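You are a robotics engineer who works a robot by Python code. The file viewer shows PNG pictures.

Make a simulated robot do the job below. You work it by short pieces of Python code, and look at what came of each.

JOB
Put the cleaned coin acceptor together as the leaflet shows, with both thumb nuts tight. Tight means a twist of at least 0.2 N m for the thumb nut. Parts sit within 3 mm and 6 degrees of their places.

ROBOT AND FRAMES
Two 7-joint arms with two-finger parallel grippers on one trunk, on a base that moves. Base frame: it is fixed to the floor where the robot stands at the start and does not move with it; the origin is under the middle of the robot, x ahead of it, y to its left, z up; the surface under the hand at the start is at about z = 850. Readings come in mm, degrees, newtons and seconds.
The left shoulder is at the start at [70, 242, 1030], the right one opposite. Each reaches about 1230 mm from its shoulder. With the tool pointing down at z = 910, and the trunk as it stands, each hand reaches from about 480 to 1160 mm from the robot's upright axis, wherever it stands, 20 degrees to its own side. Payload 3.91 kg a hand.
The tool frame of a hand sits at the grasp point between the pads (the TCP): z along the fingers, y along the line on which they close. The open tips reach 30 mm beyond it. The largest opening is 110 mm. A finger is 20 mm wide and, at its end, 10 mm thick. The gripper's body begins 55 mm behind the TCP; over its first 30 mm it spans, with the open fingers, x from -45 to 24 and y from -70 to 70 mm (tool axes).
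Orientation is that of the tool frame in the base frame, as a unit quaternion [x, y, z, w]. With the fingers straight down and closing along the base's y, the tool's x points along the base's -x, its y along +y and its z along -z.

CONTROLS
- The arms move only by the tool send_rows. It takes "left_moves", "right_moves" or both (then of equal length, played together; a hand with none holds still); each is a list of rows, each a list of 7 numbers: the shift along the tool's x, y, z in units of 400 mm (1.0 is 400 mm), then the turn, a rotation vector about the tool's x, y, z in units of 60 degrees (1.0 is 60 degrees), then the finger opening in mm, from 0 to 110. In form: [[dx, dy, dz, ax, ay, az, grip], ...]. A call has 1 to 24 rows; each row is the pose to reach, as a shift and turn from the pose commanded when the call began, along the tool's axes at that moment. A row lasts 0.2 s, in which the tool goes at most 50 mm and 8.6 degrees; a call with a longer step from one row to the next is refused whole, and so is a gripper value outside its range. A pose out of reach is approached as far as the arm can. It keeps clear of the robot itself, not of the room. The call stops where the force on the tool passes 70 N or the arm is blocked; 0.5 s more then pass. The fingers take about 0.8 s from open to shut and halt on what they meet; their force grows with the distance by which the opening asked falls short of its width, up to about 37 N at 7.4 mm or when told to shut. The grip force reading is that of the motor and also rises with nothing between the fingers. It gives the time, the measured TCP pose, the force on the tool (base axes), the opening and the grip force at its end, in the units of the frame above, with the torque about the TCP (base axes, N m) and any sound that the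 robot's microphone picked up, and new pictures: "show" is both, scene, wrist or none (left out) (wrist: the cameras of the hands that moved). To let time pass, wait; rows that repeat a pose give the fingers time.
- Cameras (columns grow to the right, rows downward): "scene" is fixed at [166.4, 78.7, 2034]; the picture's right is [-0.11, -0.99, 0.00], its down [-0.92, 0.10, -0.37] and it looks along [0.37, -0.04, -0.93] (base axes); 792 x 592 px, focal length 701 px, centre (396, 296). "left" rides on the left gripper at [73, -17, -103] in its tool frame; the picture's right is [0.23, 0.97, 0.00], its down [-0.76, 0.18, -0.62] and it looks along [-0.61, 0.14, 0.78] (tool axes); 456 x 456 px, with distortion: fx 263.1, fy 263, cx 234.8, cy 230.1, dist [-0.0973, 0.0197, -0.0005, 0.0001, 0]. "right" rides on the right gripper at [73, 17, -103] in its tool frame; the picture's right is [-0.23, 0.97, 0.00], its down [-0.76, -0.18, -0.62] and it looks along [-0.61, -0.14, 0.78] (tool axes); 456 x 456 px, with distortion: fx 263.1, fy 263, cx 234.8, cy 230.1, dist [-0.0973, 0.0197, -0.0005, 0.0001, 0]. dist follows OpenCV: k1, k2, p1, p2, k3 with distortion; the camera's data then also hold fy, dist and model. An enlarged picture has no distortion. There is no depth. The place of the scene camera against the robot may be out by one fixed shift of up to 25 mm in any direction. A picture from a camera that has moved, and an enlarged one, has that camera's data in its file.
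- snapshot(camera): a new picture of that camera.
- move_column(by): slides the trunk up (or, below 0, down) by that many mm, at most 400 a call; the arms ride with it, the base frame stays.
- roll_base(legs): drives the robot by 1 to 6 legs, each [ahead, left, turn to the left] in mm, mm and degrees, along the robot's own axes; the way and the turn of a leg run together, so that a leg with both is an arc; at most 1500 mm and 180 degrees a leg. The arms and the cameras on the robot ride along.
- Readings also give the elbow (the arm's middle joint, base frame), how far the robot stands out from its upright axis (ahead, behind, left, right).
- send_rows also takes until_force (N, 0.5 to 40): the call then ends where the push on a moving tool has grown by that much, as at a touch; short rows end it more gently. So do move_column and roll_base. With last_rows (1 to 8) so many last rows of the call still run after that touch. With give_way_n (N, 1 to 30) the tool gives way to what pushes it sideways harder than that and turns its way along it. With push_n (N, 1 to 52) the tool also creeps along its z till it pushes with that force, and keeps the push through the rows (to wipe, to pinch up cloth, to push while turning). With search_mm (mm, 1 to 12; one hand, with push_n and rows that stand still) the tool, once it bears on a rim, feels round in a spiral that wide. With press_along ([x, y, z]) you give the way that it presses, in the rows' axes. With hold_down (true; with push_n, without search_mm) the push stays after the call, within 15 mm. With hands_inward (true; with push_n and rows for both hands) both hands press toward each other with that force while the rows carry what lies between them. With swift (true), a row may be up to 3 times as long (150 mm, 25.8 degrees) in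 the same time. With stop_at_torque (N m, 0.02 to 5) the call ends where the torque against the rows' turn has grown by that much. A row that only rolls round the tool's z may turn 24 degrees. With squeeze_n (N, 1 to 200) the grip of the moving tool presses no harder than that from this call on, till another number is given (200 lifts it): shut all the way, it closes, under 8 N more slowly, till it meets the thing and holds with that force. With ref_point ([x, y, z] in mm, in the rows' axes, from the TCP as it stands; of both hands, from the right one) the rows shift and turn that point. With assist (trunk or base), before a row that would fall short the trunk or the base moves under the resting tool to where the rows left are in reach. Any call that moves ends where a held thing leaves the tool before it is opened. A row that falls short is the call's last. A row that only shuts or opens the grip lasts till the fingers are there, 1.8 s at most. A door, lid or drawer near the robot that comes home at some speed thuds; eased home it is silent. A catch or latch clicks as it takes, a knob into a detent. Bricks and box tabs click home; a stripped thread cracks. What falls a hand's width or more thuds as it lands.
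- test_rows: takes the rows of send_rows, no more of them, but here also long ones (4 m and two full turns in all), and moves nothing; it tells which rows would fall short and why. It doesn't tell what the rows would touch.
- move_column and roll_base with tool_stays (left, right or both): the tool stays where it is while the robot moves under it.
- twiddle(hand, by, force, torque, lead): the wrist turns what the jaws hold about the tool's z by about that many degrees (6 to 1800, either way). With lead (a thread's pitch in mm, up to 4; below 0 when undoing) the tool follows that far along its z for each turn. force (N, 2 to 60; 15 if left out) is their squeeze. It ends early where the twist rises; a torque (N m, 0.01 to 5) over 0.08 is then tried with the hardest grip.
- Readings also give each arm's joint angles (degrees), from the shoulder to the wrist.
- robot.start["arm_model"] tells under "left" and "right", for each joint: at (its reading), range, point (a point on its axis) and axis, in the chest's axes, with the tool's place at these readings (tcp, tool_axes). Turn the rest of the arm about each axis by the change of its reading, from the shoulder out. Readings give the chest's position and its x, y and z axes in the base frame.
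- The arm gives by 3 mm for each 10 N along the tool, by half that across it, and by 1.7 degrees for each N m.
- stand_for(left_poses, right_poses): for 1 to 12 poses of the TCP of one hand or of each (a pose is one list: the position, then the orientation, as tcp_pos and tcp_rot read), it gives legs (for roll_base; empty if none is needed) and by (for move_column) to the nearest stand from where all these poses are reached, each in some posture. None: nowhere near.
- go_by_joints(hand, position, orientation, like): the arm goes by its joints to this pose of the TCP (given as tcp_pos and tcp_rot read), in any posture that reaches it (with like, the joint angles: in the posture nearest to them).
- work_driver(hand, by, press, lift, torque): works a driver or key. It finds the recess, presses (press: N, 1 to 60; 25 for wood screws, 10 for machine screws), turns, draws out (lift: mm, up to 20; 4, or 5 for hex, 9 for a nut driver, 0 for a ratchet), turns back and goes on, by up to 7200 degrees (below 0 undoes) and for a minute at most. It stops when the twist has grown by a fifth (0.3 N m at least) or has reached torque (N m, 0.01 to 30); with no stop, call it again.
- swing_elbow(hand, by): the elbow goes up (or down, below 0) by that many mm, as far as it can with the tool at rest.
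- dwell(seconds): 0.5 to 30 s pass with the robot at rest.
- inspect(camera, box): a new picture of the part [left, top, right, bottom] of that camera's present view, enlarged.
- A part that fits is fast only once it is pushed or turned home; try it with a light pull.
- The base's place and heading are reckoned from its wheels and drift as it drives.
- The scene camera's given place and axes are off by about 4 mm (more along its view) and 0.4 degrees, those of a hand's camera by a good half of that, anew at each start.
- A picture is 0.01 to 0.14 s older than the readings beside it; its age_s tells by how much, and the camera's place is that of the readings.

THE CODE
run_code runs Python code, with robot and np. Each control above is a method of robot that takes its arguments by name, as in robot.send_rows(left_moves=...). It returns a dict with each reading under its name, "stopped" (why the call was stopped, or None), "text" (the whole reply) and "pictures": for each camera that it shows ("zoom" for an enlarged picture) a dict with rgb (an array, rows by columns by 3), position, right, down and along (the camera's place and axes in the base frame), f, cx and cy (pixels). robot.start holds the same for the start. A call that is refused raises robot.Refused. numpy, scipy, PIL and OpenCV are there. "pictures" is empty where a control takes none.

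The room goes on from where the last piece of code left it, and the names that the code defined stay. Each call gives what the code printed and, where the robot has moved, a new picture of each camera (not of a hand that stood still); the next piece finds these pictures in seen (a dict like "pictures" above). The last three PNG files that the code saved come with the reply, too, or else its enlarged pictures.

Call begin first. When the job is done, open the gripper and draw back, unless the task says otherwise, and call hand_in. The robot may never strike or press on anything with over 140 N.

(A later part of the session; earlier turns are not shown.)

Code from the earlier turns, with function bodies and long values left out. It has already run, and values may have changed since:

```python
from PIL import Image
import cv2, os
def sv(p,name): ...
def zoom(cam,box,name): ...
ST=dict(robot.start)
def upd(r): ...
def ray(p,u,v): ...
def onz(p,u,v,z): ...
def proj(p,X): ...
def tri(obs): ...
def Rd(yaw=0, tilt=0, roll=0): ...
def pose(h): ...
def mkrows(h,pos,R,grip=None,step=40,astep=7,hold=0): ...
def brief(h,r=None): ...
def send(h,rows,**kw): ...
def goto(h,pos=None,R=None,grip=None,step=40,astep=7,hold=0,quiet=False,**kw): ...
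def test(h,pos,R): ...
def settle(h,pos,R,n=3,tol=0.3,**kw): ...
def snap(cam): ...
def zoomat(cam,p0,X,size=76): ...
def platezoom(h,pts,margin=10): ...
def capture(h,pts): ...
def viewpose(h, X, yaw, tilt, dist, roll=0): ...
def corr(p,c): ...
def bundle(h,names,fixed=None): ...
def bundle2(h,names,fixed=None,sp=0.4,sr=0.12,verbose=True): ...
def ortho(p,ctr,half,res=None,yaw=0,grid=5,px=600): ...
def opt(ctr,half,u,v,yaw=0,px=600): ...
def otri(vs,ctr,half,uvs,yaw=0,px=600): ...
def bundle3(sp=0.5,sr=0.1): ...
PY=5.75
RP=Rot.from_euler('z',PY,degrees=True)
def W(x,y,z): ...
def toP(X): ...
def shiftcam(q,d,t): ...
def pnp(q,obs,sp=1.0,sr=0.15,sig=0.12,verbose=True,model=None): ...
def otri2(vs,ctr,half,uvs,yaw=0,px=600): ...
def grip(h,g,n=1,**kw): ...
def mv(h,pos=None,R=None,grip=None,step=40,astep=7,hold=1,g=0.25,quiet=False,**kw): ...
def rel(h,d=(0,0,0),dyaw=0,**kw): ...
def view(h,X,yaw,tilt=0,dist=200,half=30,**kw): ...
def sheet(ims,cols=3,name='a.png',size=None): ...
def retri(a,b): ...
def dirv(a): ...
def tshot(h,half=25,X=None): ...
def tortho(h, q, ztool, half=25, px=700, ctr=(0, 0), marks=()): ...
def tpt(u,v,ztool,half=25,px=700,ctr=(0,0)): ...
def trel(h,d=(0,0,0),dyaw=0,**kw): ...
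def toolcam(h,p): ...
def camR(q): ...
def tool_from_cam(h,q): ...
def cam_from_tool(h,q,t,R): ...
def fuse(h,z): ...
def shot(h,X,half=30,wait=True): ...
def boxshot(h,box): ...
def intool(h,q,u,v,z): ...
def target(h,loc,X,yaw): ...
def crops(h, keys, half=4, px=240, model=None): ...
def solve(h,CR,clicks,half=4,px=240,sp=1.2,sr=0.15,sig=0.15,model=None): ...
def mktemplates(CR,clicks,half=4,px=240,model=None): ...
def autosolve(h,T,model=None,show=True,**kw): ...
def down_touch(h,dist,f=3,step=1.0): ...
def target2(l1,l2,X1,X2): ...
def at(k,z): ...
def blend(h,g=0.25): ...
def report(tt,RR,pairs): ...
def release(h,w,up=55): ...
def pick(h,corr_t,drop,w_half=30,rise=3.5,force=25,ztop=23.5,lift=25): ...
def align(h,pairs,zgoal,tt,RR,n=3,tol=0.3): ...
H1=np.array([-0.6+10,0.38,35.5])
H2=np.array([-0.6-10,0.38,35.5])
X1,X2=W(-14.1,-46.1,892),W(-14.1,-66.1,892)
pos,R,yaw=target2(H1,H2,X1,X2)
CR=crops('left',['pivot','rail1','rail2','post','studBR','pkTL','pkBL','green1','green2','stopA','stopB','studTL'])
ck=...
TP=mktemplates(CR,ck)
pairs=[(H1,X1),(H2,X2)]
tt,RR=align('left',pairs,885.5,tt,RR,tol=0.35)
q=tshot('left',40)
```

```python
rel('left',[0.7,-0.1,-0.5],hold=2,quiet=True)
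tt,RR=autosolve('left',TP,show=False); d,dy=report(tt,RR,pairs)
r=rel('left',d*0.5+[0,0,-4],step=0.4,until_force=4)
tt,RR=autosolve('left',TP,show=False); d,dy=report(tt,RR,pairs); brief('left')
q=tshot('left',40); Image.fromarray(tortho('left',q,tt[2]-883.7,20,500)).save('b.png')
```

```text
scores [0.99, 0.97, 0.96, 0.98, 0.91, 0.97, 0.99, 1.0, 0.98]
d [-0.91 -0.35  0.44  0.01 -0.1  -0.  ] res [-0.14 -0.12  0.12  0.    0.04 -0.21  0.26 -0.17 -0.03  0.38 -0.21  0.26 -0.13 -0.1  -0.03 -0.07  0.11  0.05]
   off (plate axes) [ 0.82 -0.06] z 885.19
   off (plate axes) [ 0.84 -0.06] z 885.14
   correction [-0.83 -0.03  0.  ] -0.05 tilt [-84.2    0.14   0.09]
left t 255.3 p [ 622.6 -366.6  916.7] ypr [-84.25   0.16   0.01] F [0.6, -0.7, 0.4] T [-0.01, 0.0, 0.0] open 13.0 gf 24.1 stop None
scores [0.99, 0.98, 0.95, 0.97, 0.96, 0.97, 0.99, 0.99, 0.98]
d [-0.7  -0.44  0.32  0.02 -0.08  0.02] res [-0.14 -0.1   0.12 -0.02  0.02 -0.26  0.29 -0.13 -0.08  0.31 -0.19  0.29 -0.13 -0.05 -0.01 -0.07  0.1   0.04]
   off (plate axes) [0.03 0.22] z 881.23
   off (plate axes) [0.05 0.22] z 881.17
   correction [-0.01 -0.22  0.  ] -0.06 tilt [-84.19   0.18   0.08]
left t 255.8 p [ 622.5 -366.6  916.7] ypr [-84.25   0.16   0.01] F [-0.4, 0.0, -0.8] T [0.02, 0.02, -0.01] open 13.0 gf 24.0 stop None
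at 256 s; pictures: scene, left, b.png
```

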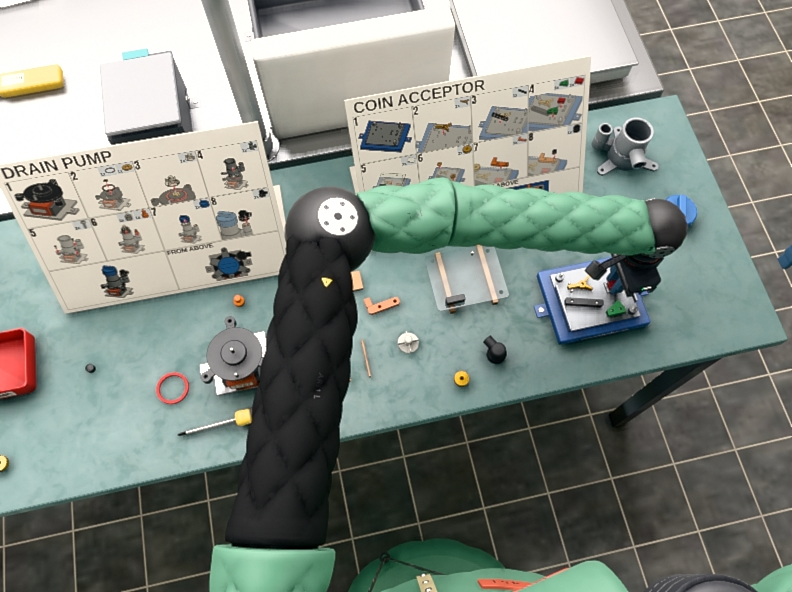

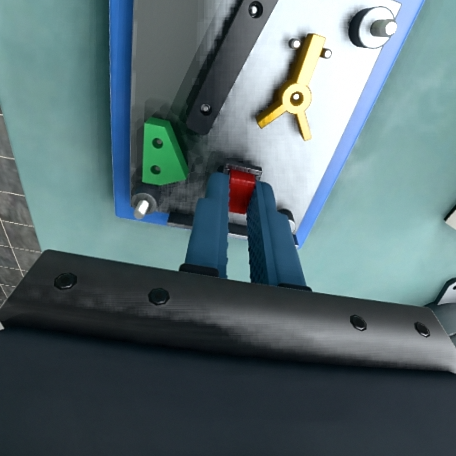

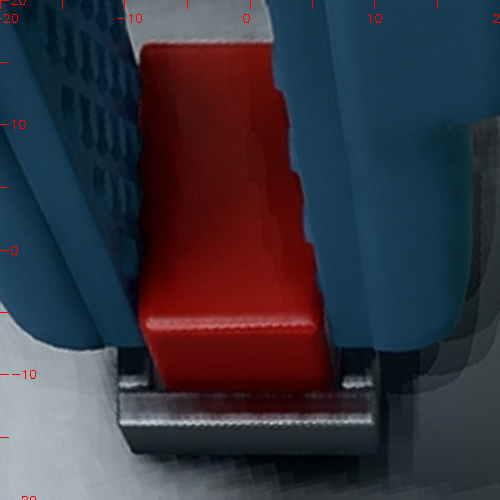

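```python
r=rel('left',[0,0,-6],step=0.4,until_force=4)
tt,RR=autosolve('left',TP,show=False); d,dy=report(tt,RR,pairs); brief('left')
release('left',18.5)
grip('left',100)
q=view('left',W(-22,-25,888),-60,15,260,half=66)
Image.fromarray(ortho(q,W(-22,-20,887.7),68,yaw=PY,px=800)).save('a.png')
```

```text
left t 259.0 p [ 623.8 -368.5  914.6] ypr [-84.25   0.16   0.01] F [-0.6, -0.5, 0.0] T [-0.01, 0.0, 0.0] open 13.0 gf 24.2 stop stopped in row 11 (left hand): the force on the tool changed by as much as was asked; the commanded pose now lies on the row's line, as far along as the tool got
scores [0.99, 0.98, 0.94, 0.95, 0.92, 0.98, 0.99, 0.99, 0.98]
d [-1.13  1.37 -0.14  0.01 -0.09  0.05] res [-0.13 -0.14  0.14 -0.02  0.06 -0.25  0.3  -0.14 -0.04  0.37 -0.25  0.27 -0.14 -0.06 -0.02 -0.08  0.08  0.03]
   off (plate axes) [0.47 0.51] z 879.09
   off (plate axes) [0.49 0.51] z 879.02
   correction [-0.43 -0.55  0.  ] -0.04 tilt [-84.21   0.19   0.07]
left t 259.5 p [ 623.8 -368.5  914.8] ypr [-84.25   0.16   0.01] F [-0.3, 0.2, 0.4] T [-0.03, 0.02, -0.02] open 13.0 gf 24.9 stop None
left t 260.6 p [ 623.6 -368.8  914.8] ypr [-84.25   0.25  -0.07] F [-1.2, -0.7, -0.3] T [0.03, -0.02, -0.02] open 18.8 gf 0.1 stop None
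left t 262.8 p [ 622.8 -367.7  969.1] ypr [-84.25   0.25  -0.07] F [0.7, 0.1, 0.2] T [-0.01, 0.0, 0.02] open 18.8 gf 0.1 stop None
left t 265.4 p [ 588.4 -337.9 1020.5] ypr [-59.83  14.77   0.11] F [0.6, 1.1, 0.3] T [-0.02, 0.01, -0.01] open 99.8 gf 0.1 stop None
at 266 s; pictures: scene, left, a.png
```

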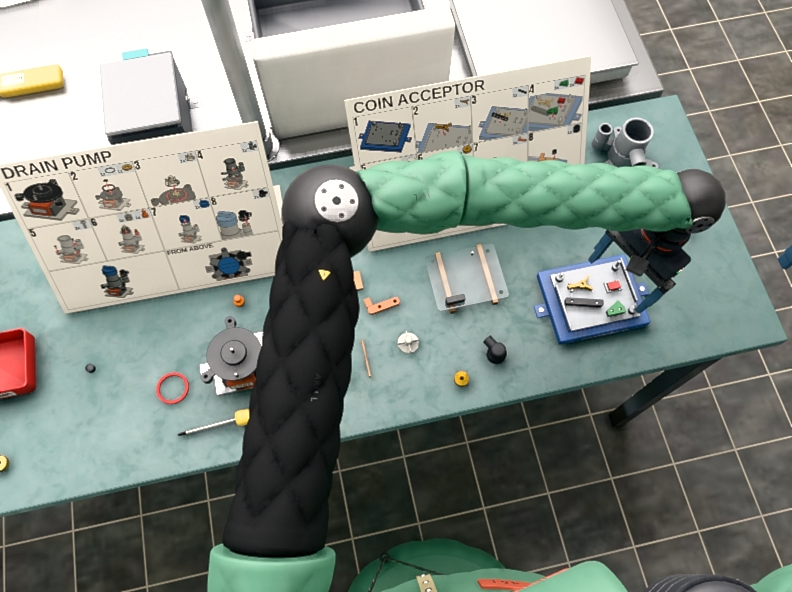

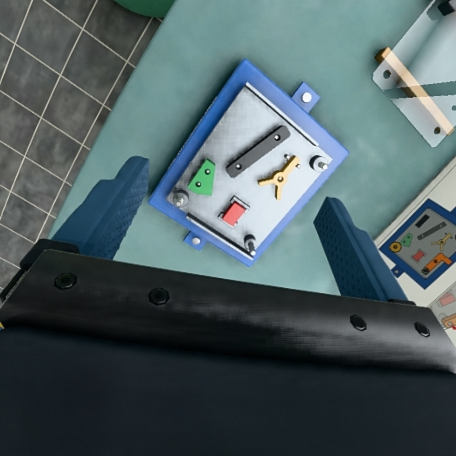

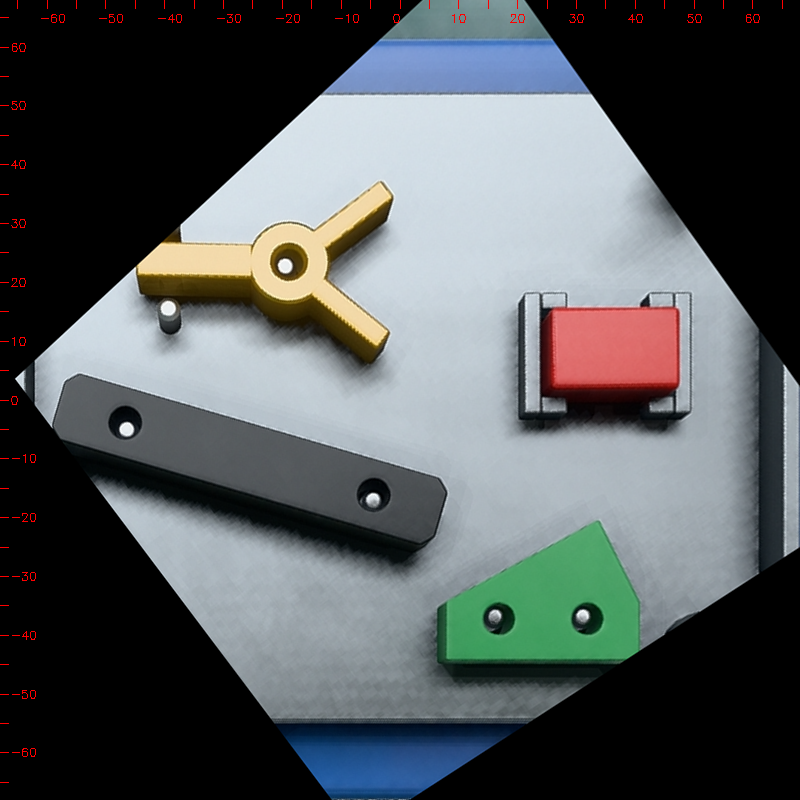

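```python
Xv=np.array([675,-110,868.])
v1=view('left',Xv,-40,0,300,half=95)
v2=view('left',Xv,50,0,300,half=95)
sheet([ortho(v1,Xv,85,px=850),ortho(v2,Xv,85,px=850)],2)
```

```text
left t 268.1 p [ 608.3  -88.2 1030.4] ypr [-39.99   0.32  -0.12] F [-0.4, 0.8, 0.5] T [0.0, 0.02, 0.02] open 99.8 gf 0.0 stop None
left t 271.6 p [ 655.7 -174.5 1029.1] ypr [50.05 -0.15  0.06] F [0.6, 0.1, -0.3] T [-0.01, -0.02, 0.02] open 99.8 gf 0.1 stop None
at 272 s; pictures: scene, left, a.png
```

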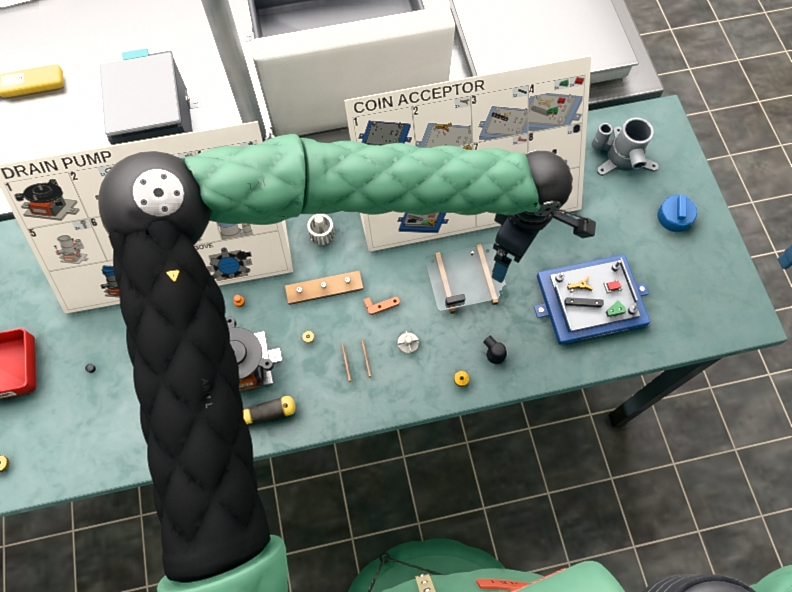

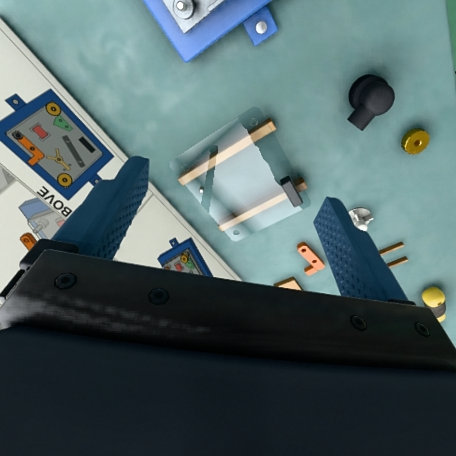

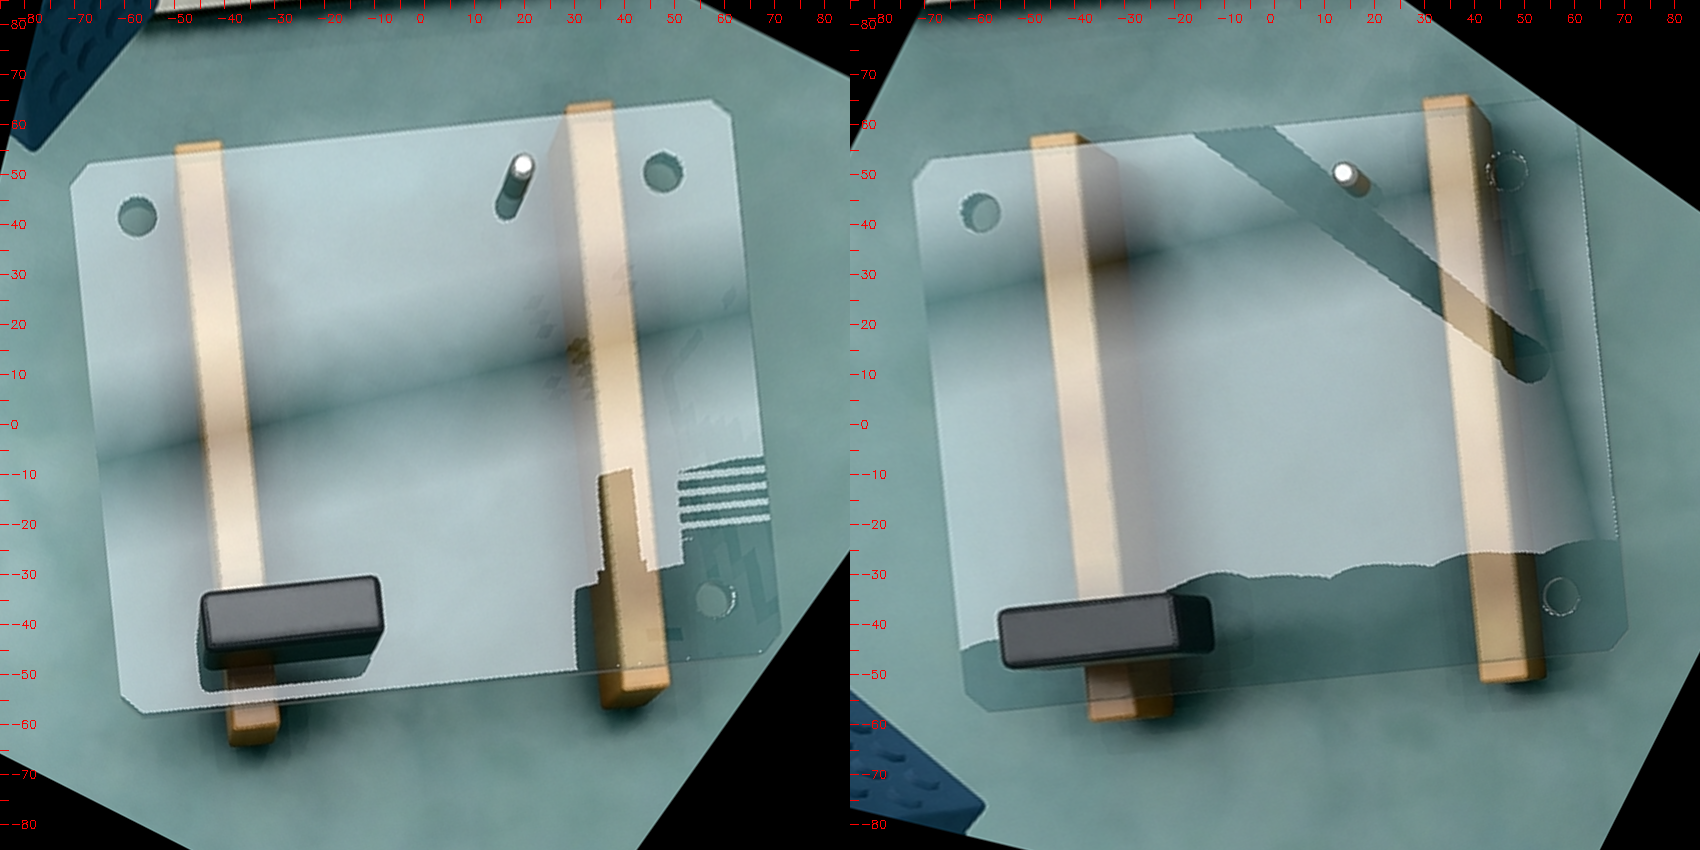

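```python
CV={}
for n,a,b in[('hTL',(137,215),(980,212)),('hTR',(663,172),(1506,170)),('hBR',(716,598),(1560,596)),('pin',(523,164),(1343,172)),
  ('cTL1',(89,163),(931,160)),('cTL2',(70,185),(912,182)),('cBL1',(121,694),(964,692)),('cBL2',(142,713),(987,711)),('cBR',(781,632),(1628,630)),
  ('gTL',(200,594),(997,609)),('gTR',(378,576),(1173,592)),('gBR',(384,634),(1179,651)),('gBL',(205,652),(1003,669)),('wood',(176,146),(1031,136))]:
    X,e=otri2([v1,v2],Xv,85,[a,b],0,850); CV[n]=X; print(n,X,e)
for n in CV: print(n,RP.inv().apply(CV[n]-CV['hTL'])+[22.1,34.05,0])
```

```text
hTL [716.59 -52.36 869.24] [0.47 0.47]
hTR [ 724.88 -157.03  869.55] [0.41 0.41]
hBR [ 640.23 -167.64  869.22] [0.42 0.42]
pin [ 722.07 -127.46  875.68] [0.4 0.4]
cTL1 [726.83 -42.8  869.45] [0.49 0.49]
cTL2 [722.46 -39.01 869.44] [0.49 0.49]
cBL1 [621.12 -49.16 869.33] [0.44 0.44]
cBL2 [617.39 -53.37 868.89] [0.37 0.37]
cBR [ 633.6  -180.95  868.51] [0.3 0.3]
gTL [636.72 -64.4  881.07] [0.69 0.69]
gTR [639.9  -98.15 881.68] [0.69 0.69]
gBR [628.79 -99.29 881.77] [0.61 0.61]
gBL [625.5  -65.42 881.08] [0.49 0.49]
wood [733.06 -60.14 865.73] [0.6 0.6]
hTL [22.1  34.05  0.  ]
hTR [ 19.85 -70.92   0.3 ]
hBR [-65.43 -73.01  -0.02]
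pin [ 20.03 -41.23   6.44]
cTL1 [33.24 42.53  0.21]
cTL2 [29.28 46.74  0.2 ]
cBL1 [-72.58  46.8    0.09]
cBL2 [-76.7   42.99  -0.35]
cBR [-73.36 -85.59  -0.73]
gTL [-58.58  30.07  11.83]
gTR [-58.8   -3.83  12.44]
gBR [-69.97  -3.85  12.53]
gBL [-69.85  30.18  11.84]
wood [37.7  24.65 -3.51]
at 272 s; pictures: none, as the robot has not moved
```

```python
c=np.mean([CV[k] for k in('gTL','gTR','gBR','gBL')],0); yaw=-84.5; print(c)
mv('left',[c[0]-10,c[1]-20,1030],Rd(0),grip=26)
mv('left',[c[0],c[1],990],Rd(yaw))
mv('left',[c[0],c[1],922],Rd(yaw),step=12)
q=shot('left',c,40); zt=q['tcp'][0][2]-881; print(zt)
Image.fromarray(tortho('left',q,zt,30,600)).save('a.png')
```

```text
[632.73 -81.82 881.4 ]
left t 274.4 p [ 620.7 -101.7 1028.6] ypr [-0.    0.11 -0.23] F [-0.6, -0.3, -0.2] T [-0.02, -0.01, -0.01] open 45.5 gf 0.1 stop None
left t 277.4 p [631.9 -82.1 989.7] ypr [-84.65  -0.17   0.15] F [-0.2, 0.1, -0.8] T [-0.02, -0.01, 0.0] open 25.6 gf 0.1 stop None
left t 279.0 p [634.1 -80.1 920.6] ypr [-84.65  -0.08   0.08] F [0.2, 0.7, 0.1] T [0.0, 0.03, 0.02] open 25.6 gf 0.1 stop None
40.3516837161942
at 280 s; pictures: scene, left, a.png
```

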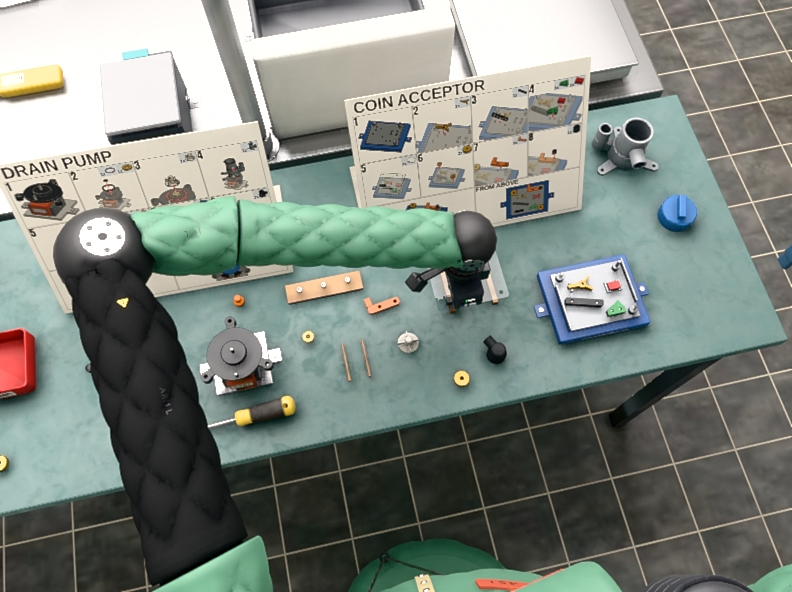

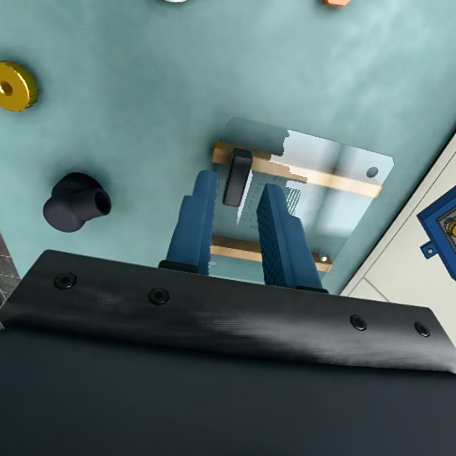

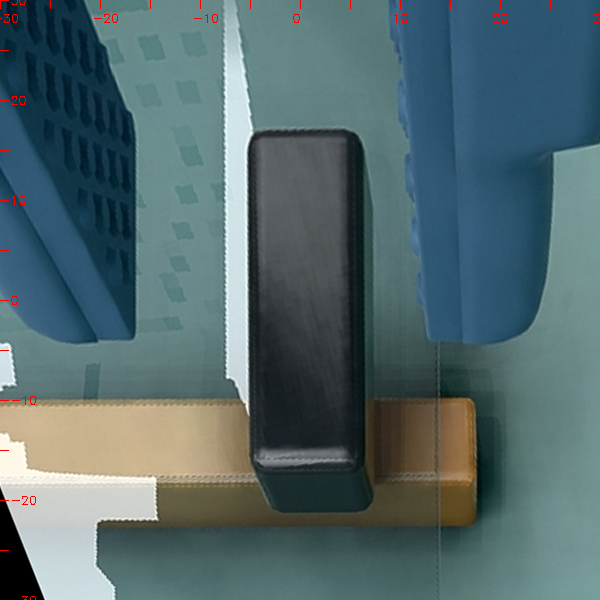

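```python
trel('left',[-5,-1.0,14],step=5)
r=down_touch('left',14,f=2.5,step=0.8); z0=pose('left')[0][2]
rel('left',[0,0,2],step=2,hold=2)
q=tshot('left',38); Image.fromarray(tortho('left',q,q['tcp'][0][2]-z0+30-12,30,600)).save('a.png')
```

```text
left t 280.7 p [631.5 -86.6 907.1] ypr [-84.65  -0.16  -0.01] F [0.4, -0.2, -0.8] T [-0.01, 0.0, 0.0] open 25.6 gf 0.0 stop None
left t 284.2 p [632.6 -87.  896.6] ypr [-84.65  -0.17   0.15] F [0.3, -0.7, 1.7] T [0.0, -0.01, -0.03] open 25.5 gf 0.0 stop stopped in row 15 (left hand): the force on the tool changed by as much as was asked; the commanded pose now lies on the row's line, as far along as the tool got
left t 284.9 p [632.1 -86.  898.5] ypr [-84.65  -0.16  -0.01] F [0.1, 0.3, -0.2] T [0.02, 0.03, 0.04] open 25.6 gf 0.0 stop None
at 285 s; pictures: scene, left, a.png
```

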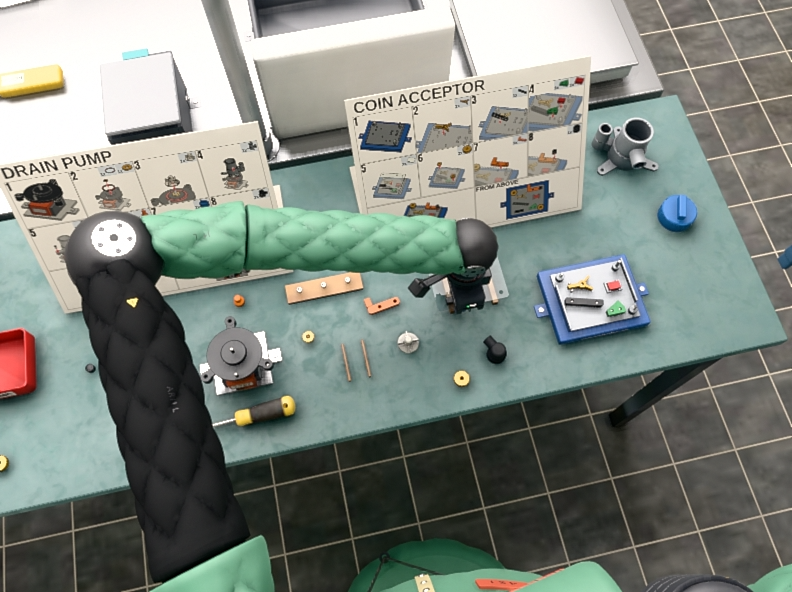

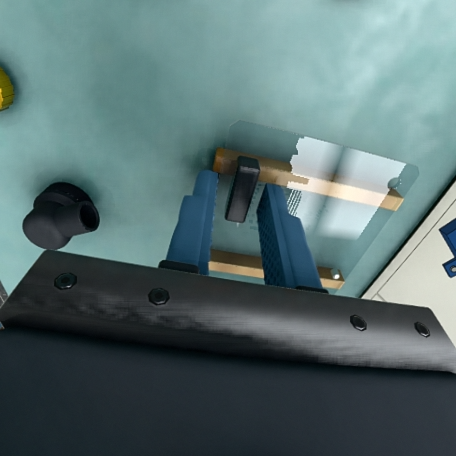

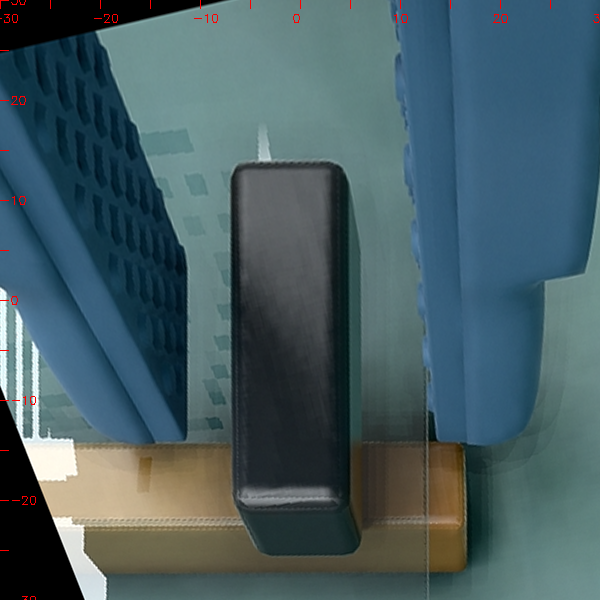

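```python
grip('left',0,n=3,squeeze_n=200); brief('left')
def tcrops(h,locs,half=8,px=320):
    upd(robot.dwell(seconds=0.5)); p0=toolcam(h,snap(h)); ims=[]
    for l in locs:
        z=zoomat(h,p0,l); z['tcp']=pose(h)
        im=tortho(h,z,l[2],half,px,ctr=l[:2]); c=px//2; cv2.line(im,(c-5,c),(c+5,c),(255,0,0),1); cv2.line(im,(c,c-5),(c,c+5),(255,0,0),1); ims.append(im)
    return ims
def cov2tool(xp,yp,z): return np.array([3.5+(yp-13.1),0.4+(xp+64.3),z])
locs=[cov2tool(22.1,34.05,31.9),cov2tool(20.1,-41.8,31.9-6.5),cov2tool(-74.6,45,31.9),cov2tool(31.5,45,31.9)]
print(locs)
A=tcrops('left',locs)
rel('left',[0,0,8],step=2); brief('left')
rel('left',[0,0,25],step=8)
B=tcrops('left',locs); brief('left')
sheet(A+B,4)
```

```text
left t 286.6 p [632.8 -88.1 899.6] ypr [-84.65  -0.08   0.08] F [-0.2, -1.0, 1.3] T [0.01, -0.06, -0.04] open 11.0 gf 37.2 stop None
[array([24.45, 86.8 , 31.9 ]), array([-51.4,  84.8,  25.4]), array([35.4, -9.9, 31.9]), array([35.4, 96.2, 31.9])]
left t 288.4 p [631.5 -86.2 908.4] ypr [-84.57  -0.08  -0.08] F [1.0, 0.0, 0.1] T [0.0, 0.01, 0.01] open 11.0 gf 36.7 stop None
left t 288.4 p [631.5 -86.2 908.4] ypr [-84.57  -0.08  -0.08] F [1.0, 0.0, 0.1] T [0.0, 0.01, 0.01] open 11.0 gf 36.7 stop None
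left t 289.7 p [633.2 -87.8 932.8] ypr [-84.57  -0.08  -0.08] F [-0.6, -0.4, -1.0] T [0.02, 0.02, 0.03] open 11.0 gf 37.4 stop None
left t 290.2 p [633.2 -87.9 932.7] ypr [-84.57  -0.08  -0.08] F [-0.2, -0.3, -1.5] T [-0.01, 0.07, -0.01] open 11.0 gf 37.4 stop None
at 290 s; pictures: scene, left, a.png
```

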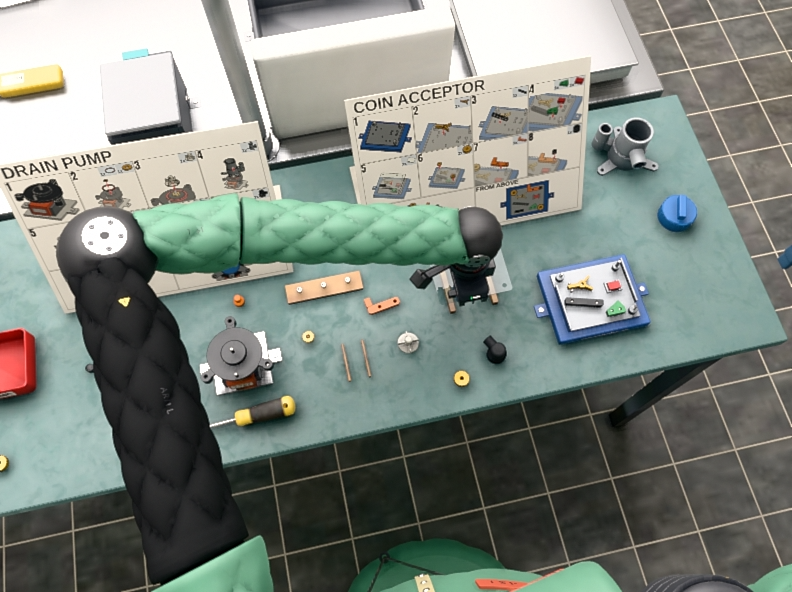

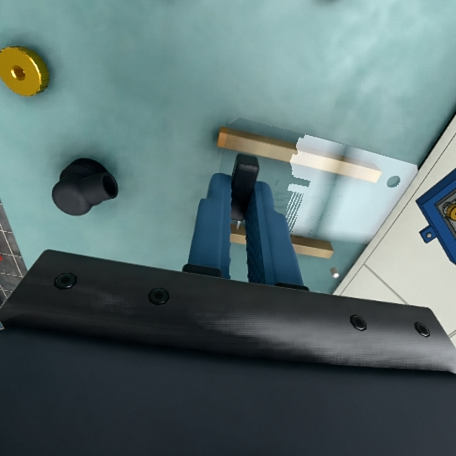

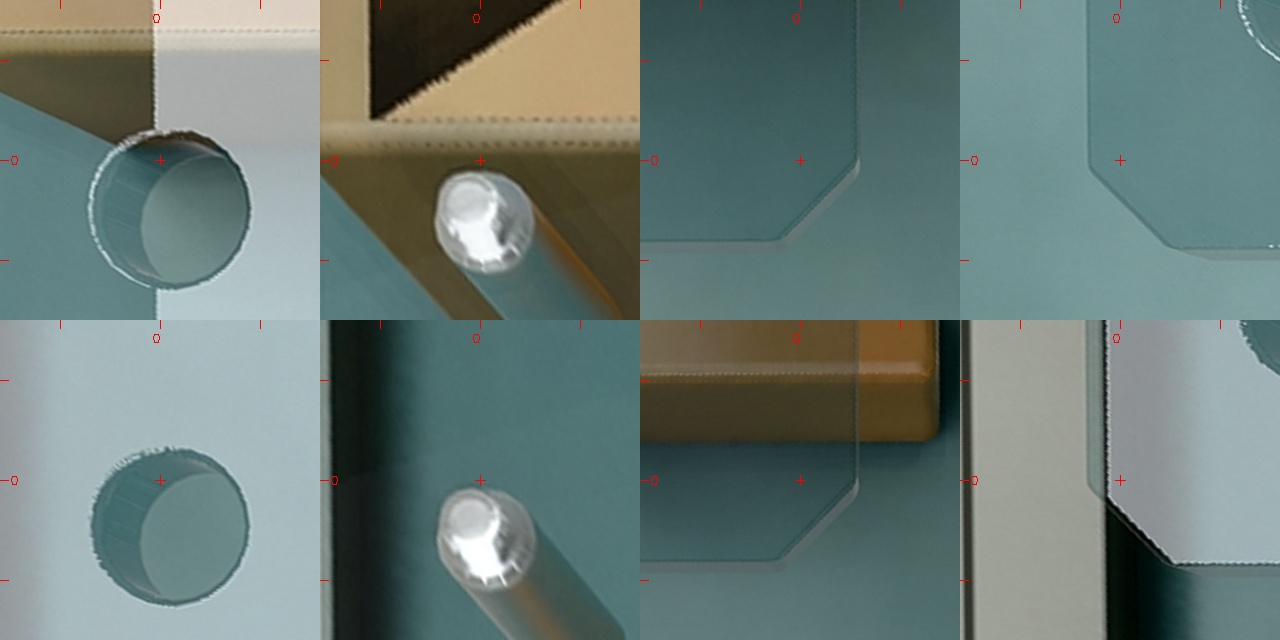

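```python
HT=np.array([27.0,85.9,34.4]); HR=HT+[-106.05,-2.0,0]; HB=HT+[-108.3,-87.9,0]   # undersides of the holes in the tool
pos,R,yaw=target2(HT,HB,at('studTL',921),at('studBR',921)); print(pos,yaw)
mv('left',[625,-88,995],Rd(-84.5),step=15)
mv('left',[pos[0],pos[1],995],R,step=20)
mv('left',pos,R,step=8,until_force=4)
for yw,tl in((75,-15),(60,-15),(45,-15)):
    p_,R_=viewpose('right',W(-20,-72,900),yw,tl,270); print(yw,tl,p_); test('right',p_,R_)
print(ST['left_elbow'])
```

```text
[ 566.24 -309.7   955.4 ] -84.32075115240985
left t 291.7 p [625.8 -87.7 994.3] ypr [-84.57  -0.08  -0.08] F [1.1, -0.1, -0.5] T [-0.03, 0.02, -0.01] open 11.0 gf 37.0 stop None
left t 294.8 p [ 569.  -307.8  995.1] ypr [-84.09   0.26  -0.23] F [0.4, -1.4, -0.9] T [0.0, 0.02, 0.01] open 11.0 gf 36.9 stop None
left t 296.8 p [ 566.  -309.   956.3] ypr [-84.09   0.26  -0.23] F [0.2, -0.3, -0.3] T [0.02, 0.05, -0.02] open 11.0 gf 36.7 stop None
75 -15 [ 575.   -457.91 1017.21]
right hand would fall short: row 1, 2, 3, 4 (row 1: joint 7 at its end (1 is at the shoulder); short by 15.0 mm and 6.0 degrees; another posture of the arm reaches the last pose; with assist the robot looks for a place from which the rows are in reach)
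60 -15 [ 557.35 -444.32 1017.21]
right hand would fall short: row 1, 2, 3 (row 1: joint 7 at its end (1 is at the shoulder); short by 19.0 mm and 5.0 degrees; another posture of the arm reaches the last pose; with assist the robot looks for a place from which the rows are in reach)
45 -15 [ 543.82 -426.63 1017.21]
right hand would fall short: row 2, 3 (row 2: joint 7 at its end (1 is at the shoulder); short by 21.0 mm and 5.0 degrees; another posture of the arm reaches the last pose; with assist the robot looks for a place from which the rows are in reach)
[603.0, 178.4, 1277.6]
at 297 s; pictures: scene, left
```

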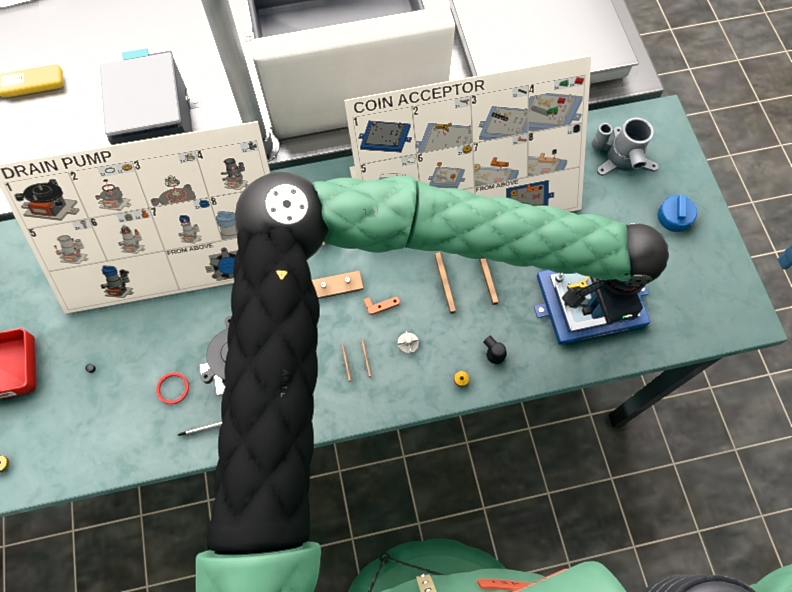

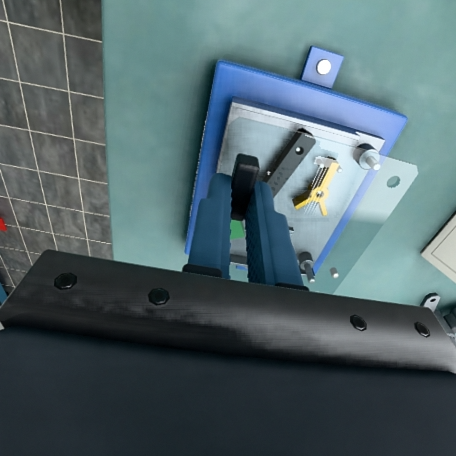

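```python
test('right',[610,-495,1000],Rd(22))
mv('right',[610,-495,1000],Rd(22),grip=6,step=25)
def flat(h,X,half,px=400,zoom=None,q=None):
    p0=fuse(h,snap(h))
    if zoom is None:
        d=(np.array(X)-p0['position'])@p0['along']; zoom=max(76,int(2.9*half*263/d))
    z=cam_from_tool(h,zoomat(h,p0,X,zoom),*p0['tcp']); return z
upd(robot.dwell(seconds=0.5))
a=flat('right',at('post',915),20); b=flat('right',at('studBR',912),20)
sheet([a['rgb'],b['rgb']],2)
```

```text
every row is in reach
right t 299.5 p [ 610.4 -491.9 1000.7] ypr [21.79  0.    0.  ] F [-0.1, 0.4, -0.3] T [-0.01, 0.0, 0.0] open 7.2 gf 0.0 stop None
at 300 s; pictures: scene, right, a.png
```

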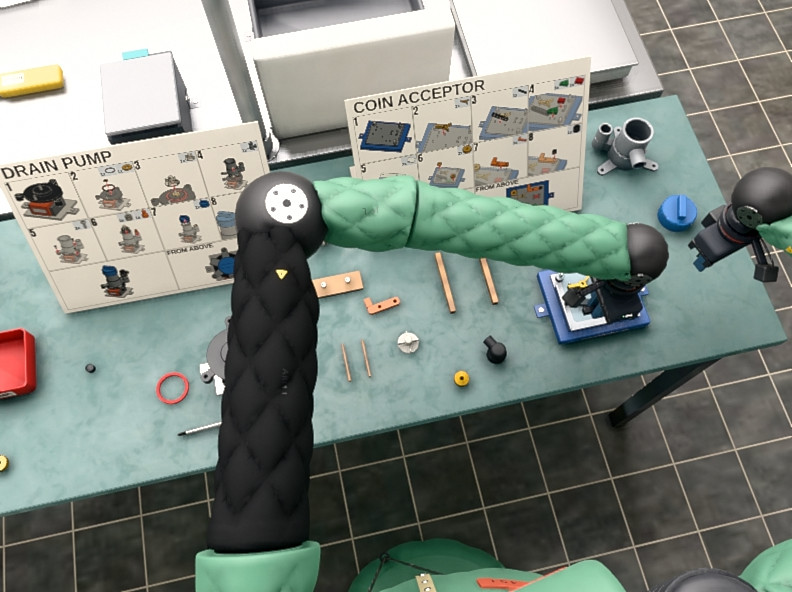

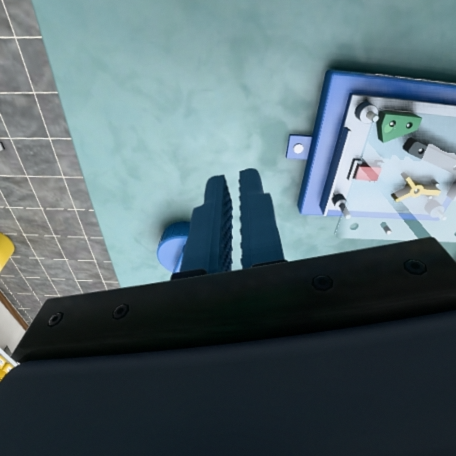

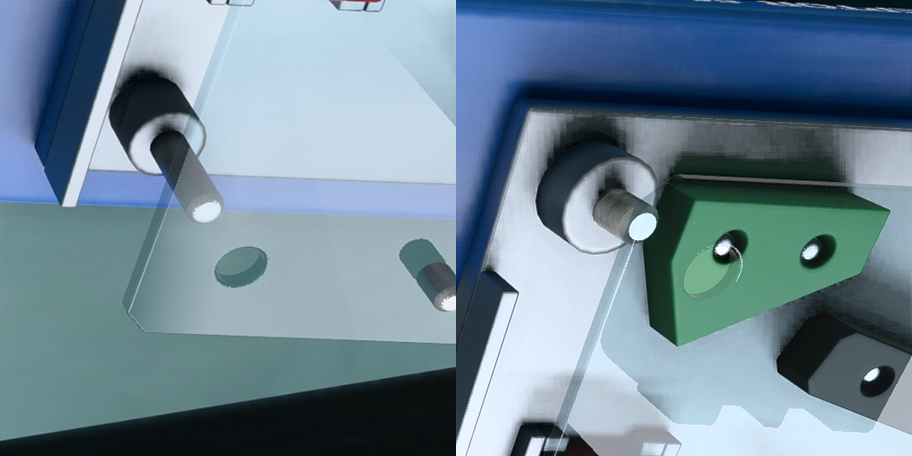

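```python
rel('left',[0,0,-9.5],step=2,until_force=4)
CRL=crops('left',['pivot','rail1','rail2','post','stopA','stopB','studTL']); os.replace('a.png','l.png')
CRR=crops('right',['pivot','rail2','post','studBR','green1','green2','studTL','pkBR']); os.replace('a.png','r.png')
Image.open('l.png').save('b.png'); Image.open('r.png').save('c.png')
```

```text
left t 301.4 p [ 564.5 -308.3  946.5] ypr [-84.09   0.26  -0.23] F [-0.5, 0.3, -0.7] T [0.03, 0.0, 0.0] open 11.0 gf 36.7 stop None
at 302 s; pictures: scene, left, r.png, b.png, c.png
```

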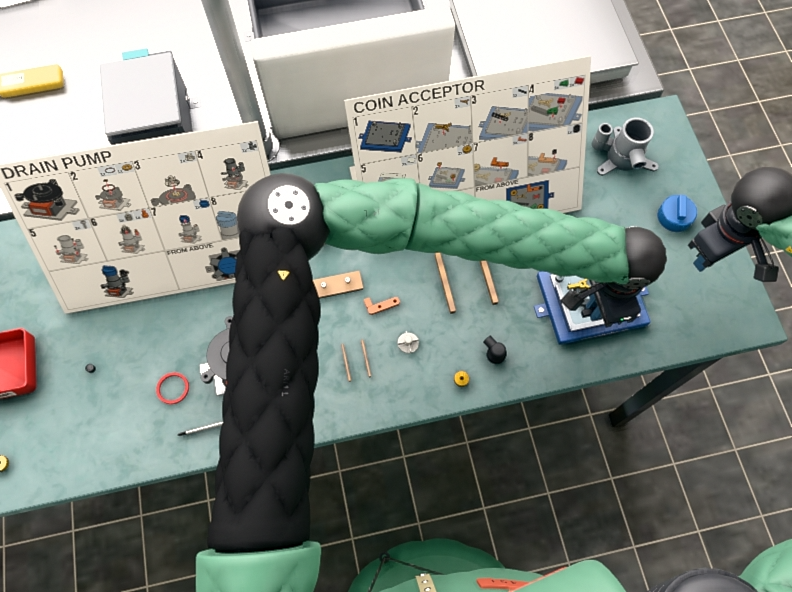

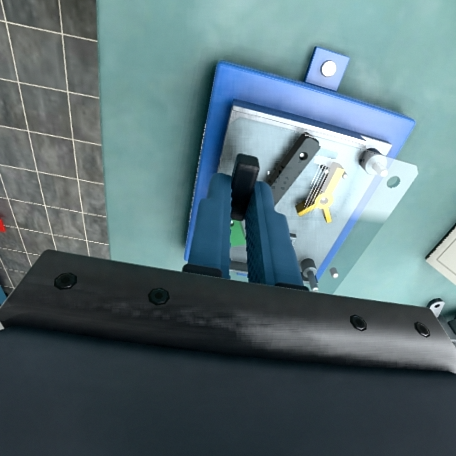

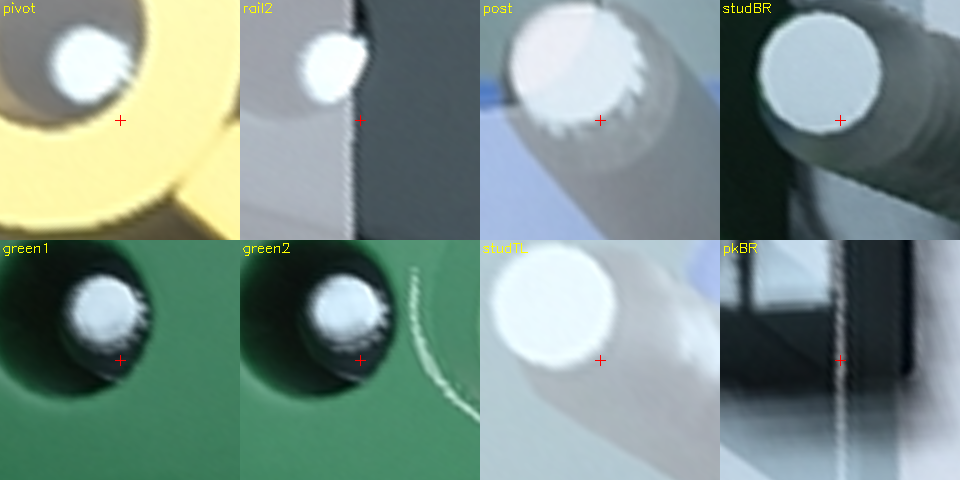

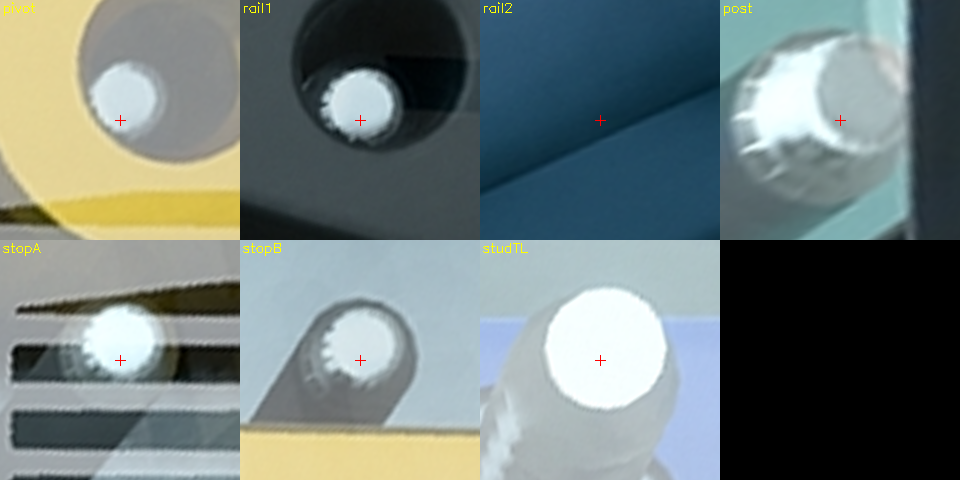

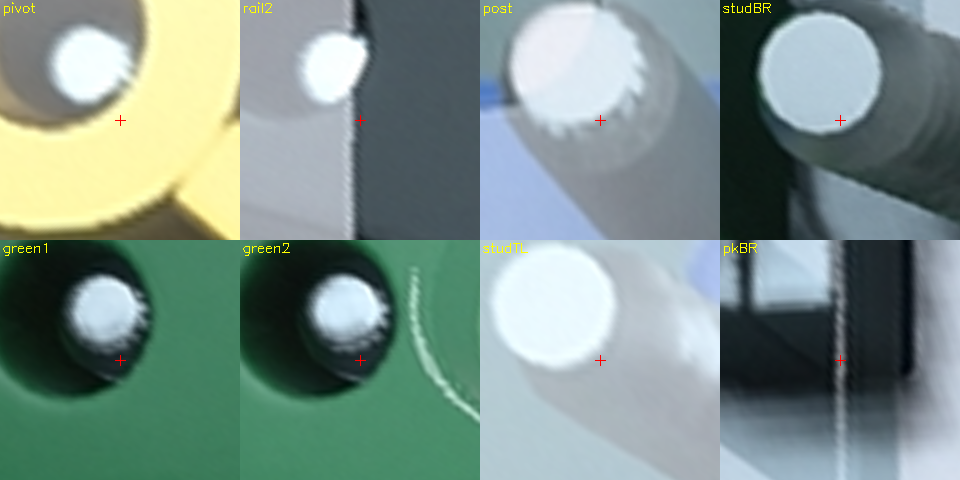

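```python
ck=dict(pivot=(126,97),rail1=(362,101),post=(864,90),stopA=(123,339),stopB=(362,343),studTL=(605,348))
tt,RR=solve('left',CRL,ck); TP=mktemplates(CRL,ck)
pairs=[(HT,'studTL'),(HR,'post'),(HB,'studBR')]
d,dy=report(tt,RR,pairs)
ckr=dict(pivot=(87,64),rail2=(334,67),post=(566,58),studBR=(819,73),green1=(104,307),green2=(343,307),studTL=(553,305))
tR,RRr=solve('right',CRR,ckr); TPR=mktemplates(CRR,ckr)
def rightcheck(points,half=8,px=320,name='a.png'):
    p0=cam_from_tool('right',snap('right'),tR,RRr); ims=[]
    for X in points:
        z=cam_from_tool('right',zoomat('right',p0,X),tR,RRr)
        im=ortho(z,X,half,yaw=PY,px=px); c=px//2; cv2.line(im,(c-5,c),(c+5,c),(255,0,0),1); cv2.line(im,(c,c-5),(c,c+5),(255,0,0),1); ims.append(im)
    sheet(ims,4,name)
rightcheck([tt+RR.apply(l-[0,0,3]) for l in(HR,HB,HT)]+[tt+RR.apply([-49.3,85.0,24.9])])
```

```text
d [-0.43 -0.13 -0.21  0.16  0.07 -0.  ] res [-0.1  -0.01 -0.08  0.05 -0.01 -0.16 -0.1   0.03  0.03  0.1   0.26 -0.01]
   off (plate axes) [-1.98  1.26] z 911.44
   off (plate axes) [-1.7   1.26] z 910.73
   off (plate axes) [-1.6   0.88] z 911.1
   correction [ 2.   -0.73  0.  ] -0.21 tilt [-84.1    0.39  -0.26]
d [-1.33 -0.62 -0.4  -0.04  0.27 -0.13] res [ 0.04 -0.01  0.01 -0.06 -0.07 -0.   -0.14  0.14  0.19 -0.07  0.11 -0.03 -0.14  0.02]
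at 302 s; pictures: a.png
```

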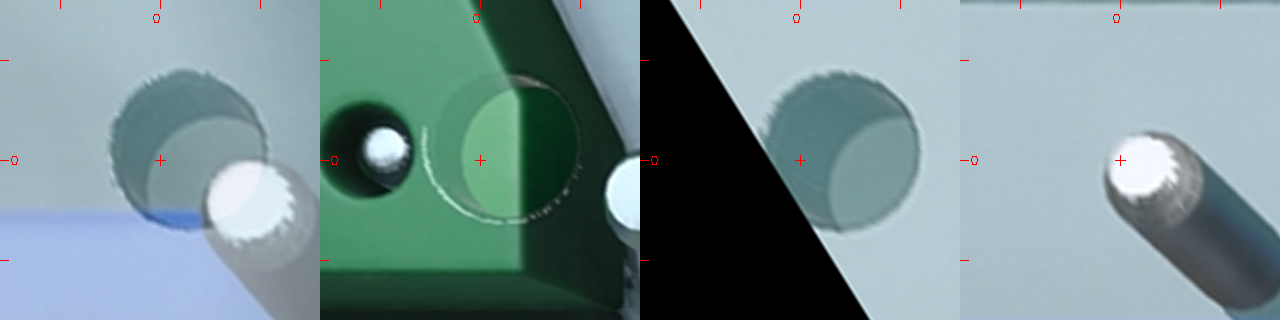

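```python
for H in(HT,HR,HB): H+=np.array([-0.5,1.15,1.3])
d,dy=report(tt,RR,pairs)
rel('left',d*0.8,hold=2,quiet=True)
tt,RR=autosolve('left',TP,show=False); d,dy=report(tt,RR,pairs)
r=rel('left',d*0.5+[0,0,-6],step=0.5,until_force=3)
tt,RR=autosolve('left',TP,show=False); d,dy=report(tt,RR,pairs); brief('left')
rightcheck([tt+RR.apply(l-[0,0,3]) for l in(HR,HB,HT)],half=10)
```

```text
off (plate axes) [-0.84  0.77] z 910.13
   off (plate axes) [-0.56  0.77] z 909.42
   off (plate axes) [-0.45  0.39] z 909.8
   correction [ 0.82 -0.36  0.  ] -0.21 tilt [-84.1    0.39  -0.26]
scores [1.0, 0.99, 0.97, 0.88, 0.99, 1.0]
d [-1.25  0.72 -0.59  0.17  0.09  0.09] res [-0.03  0.07 -0.02  0.03  0.05 -0.19 -0.4  -0.08  0.04  0.1   0.35  0.06]
   off (plate axes) [ 0.02 -0.3 ] z 909.36
   off (plate axes) [ 0.43 -0.3 ] z 908.58
   off (plate axes) [ 0.54 -0.79] z 908.94
   correction [-0.19  0.73  0.  ] -0.28 tilt [-84.03   0.43  -0.25]
left t 305.8 p [ 568.4 -311.6  942.6] ypr [-84.16   0.34  -0.31] F [-0.5, 0.7, -1.1] T [0.03, 0.04, -0.04] open 11.0 gf 37.0 stop stopped in row 8 (left hand): the force on the tool changed by as much as was asked; the commanded pose now lies on the row's line, as far along as the tool got
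scores [0.99, 0.99, 0.66, 0.61, 0.98, 0.99]
d [-3.37  2.13  1.58  0.15 -0.07 -0.72] res [ 0.56 -0.23  0.34  0.6  -0.77  0.23 -0.45 -0.19  0.21 -0.08  0.07 -0.36]
   off (plate axes) [-1.11  0.17] z 909.24
   off (plate axes) [-2.32  0.21] z 908.19
   off (plate axes) [-2.24  1.04] z 908.59
   correction [ 1.52 -0.92  0.  ] 0.6 tilt [-84.91   0.57  -0.28]
left t 306.3 p [ 568.4 -311.8  943.1] ypr [-84.16   0.43  -0.38] F [-3.5, 2.0, -0.1] T [0.09, 0.13, -0.02] open 11.0 gf 36.3 stop None
at 306 s; pictures: scene, left, a.png
```

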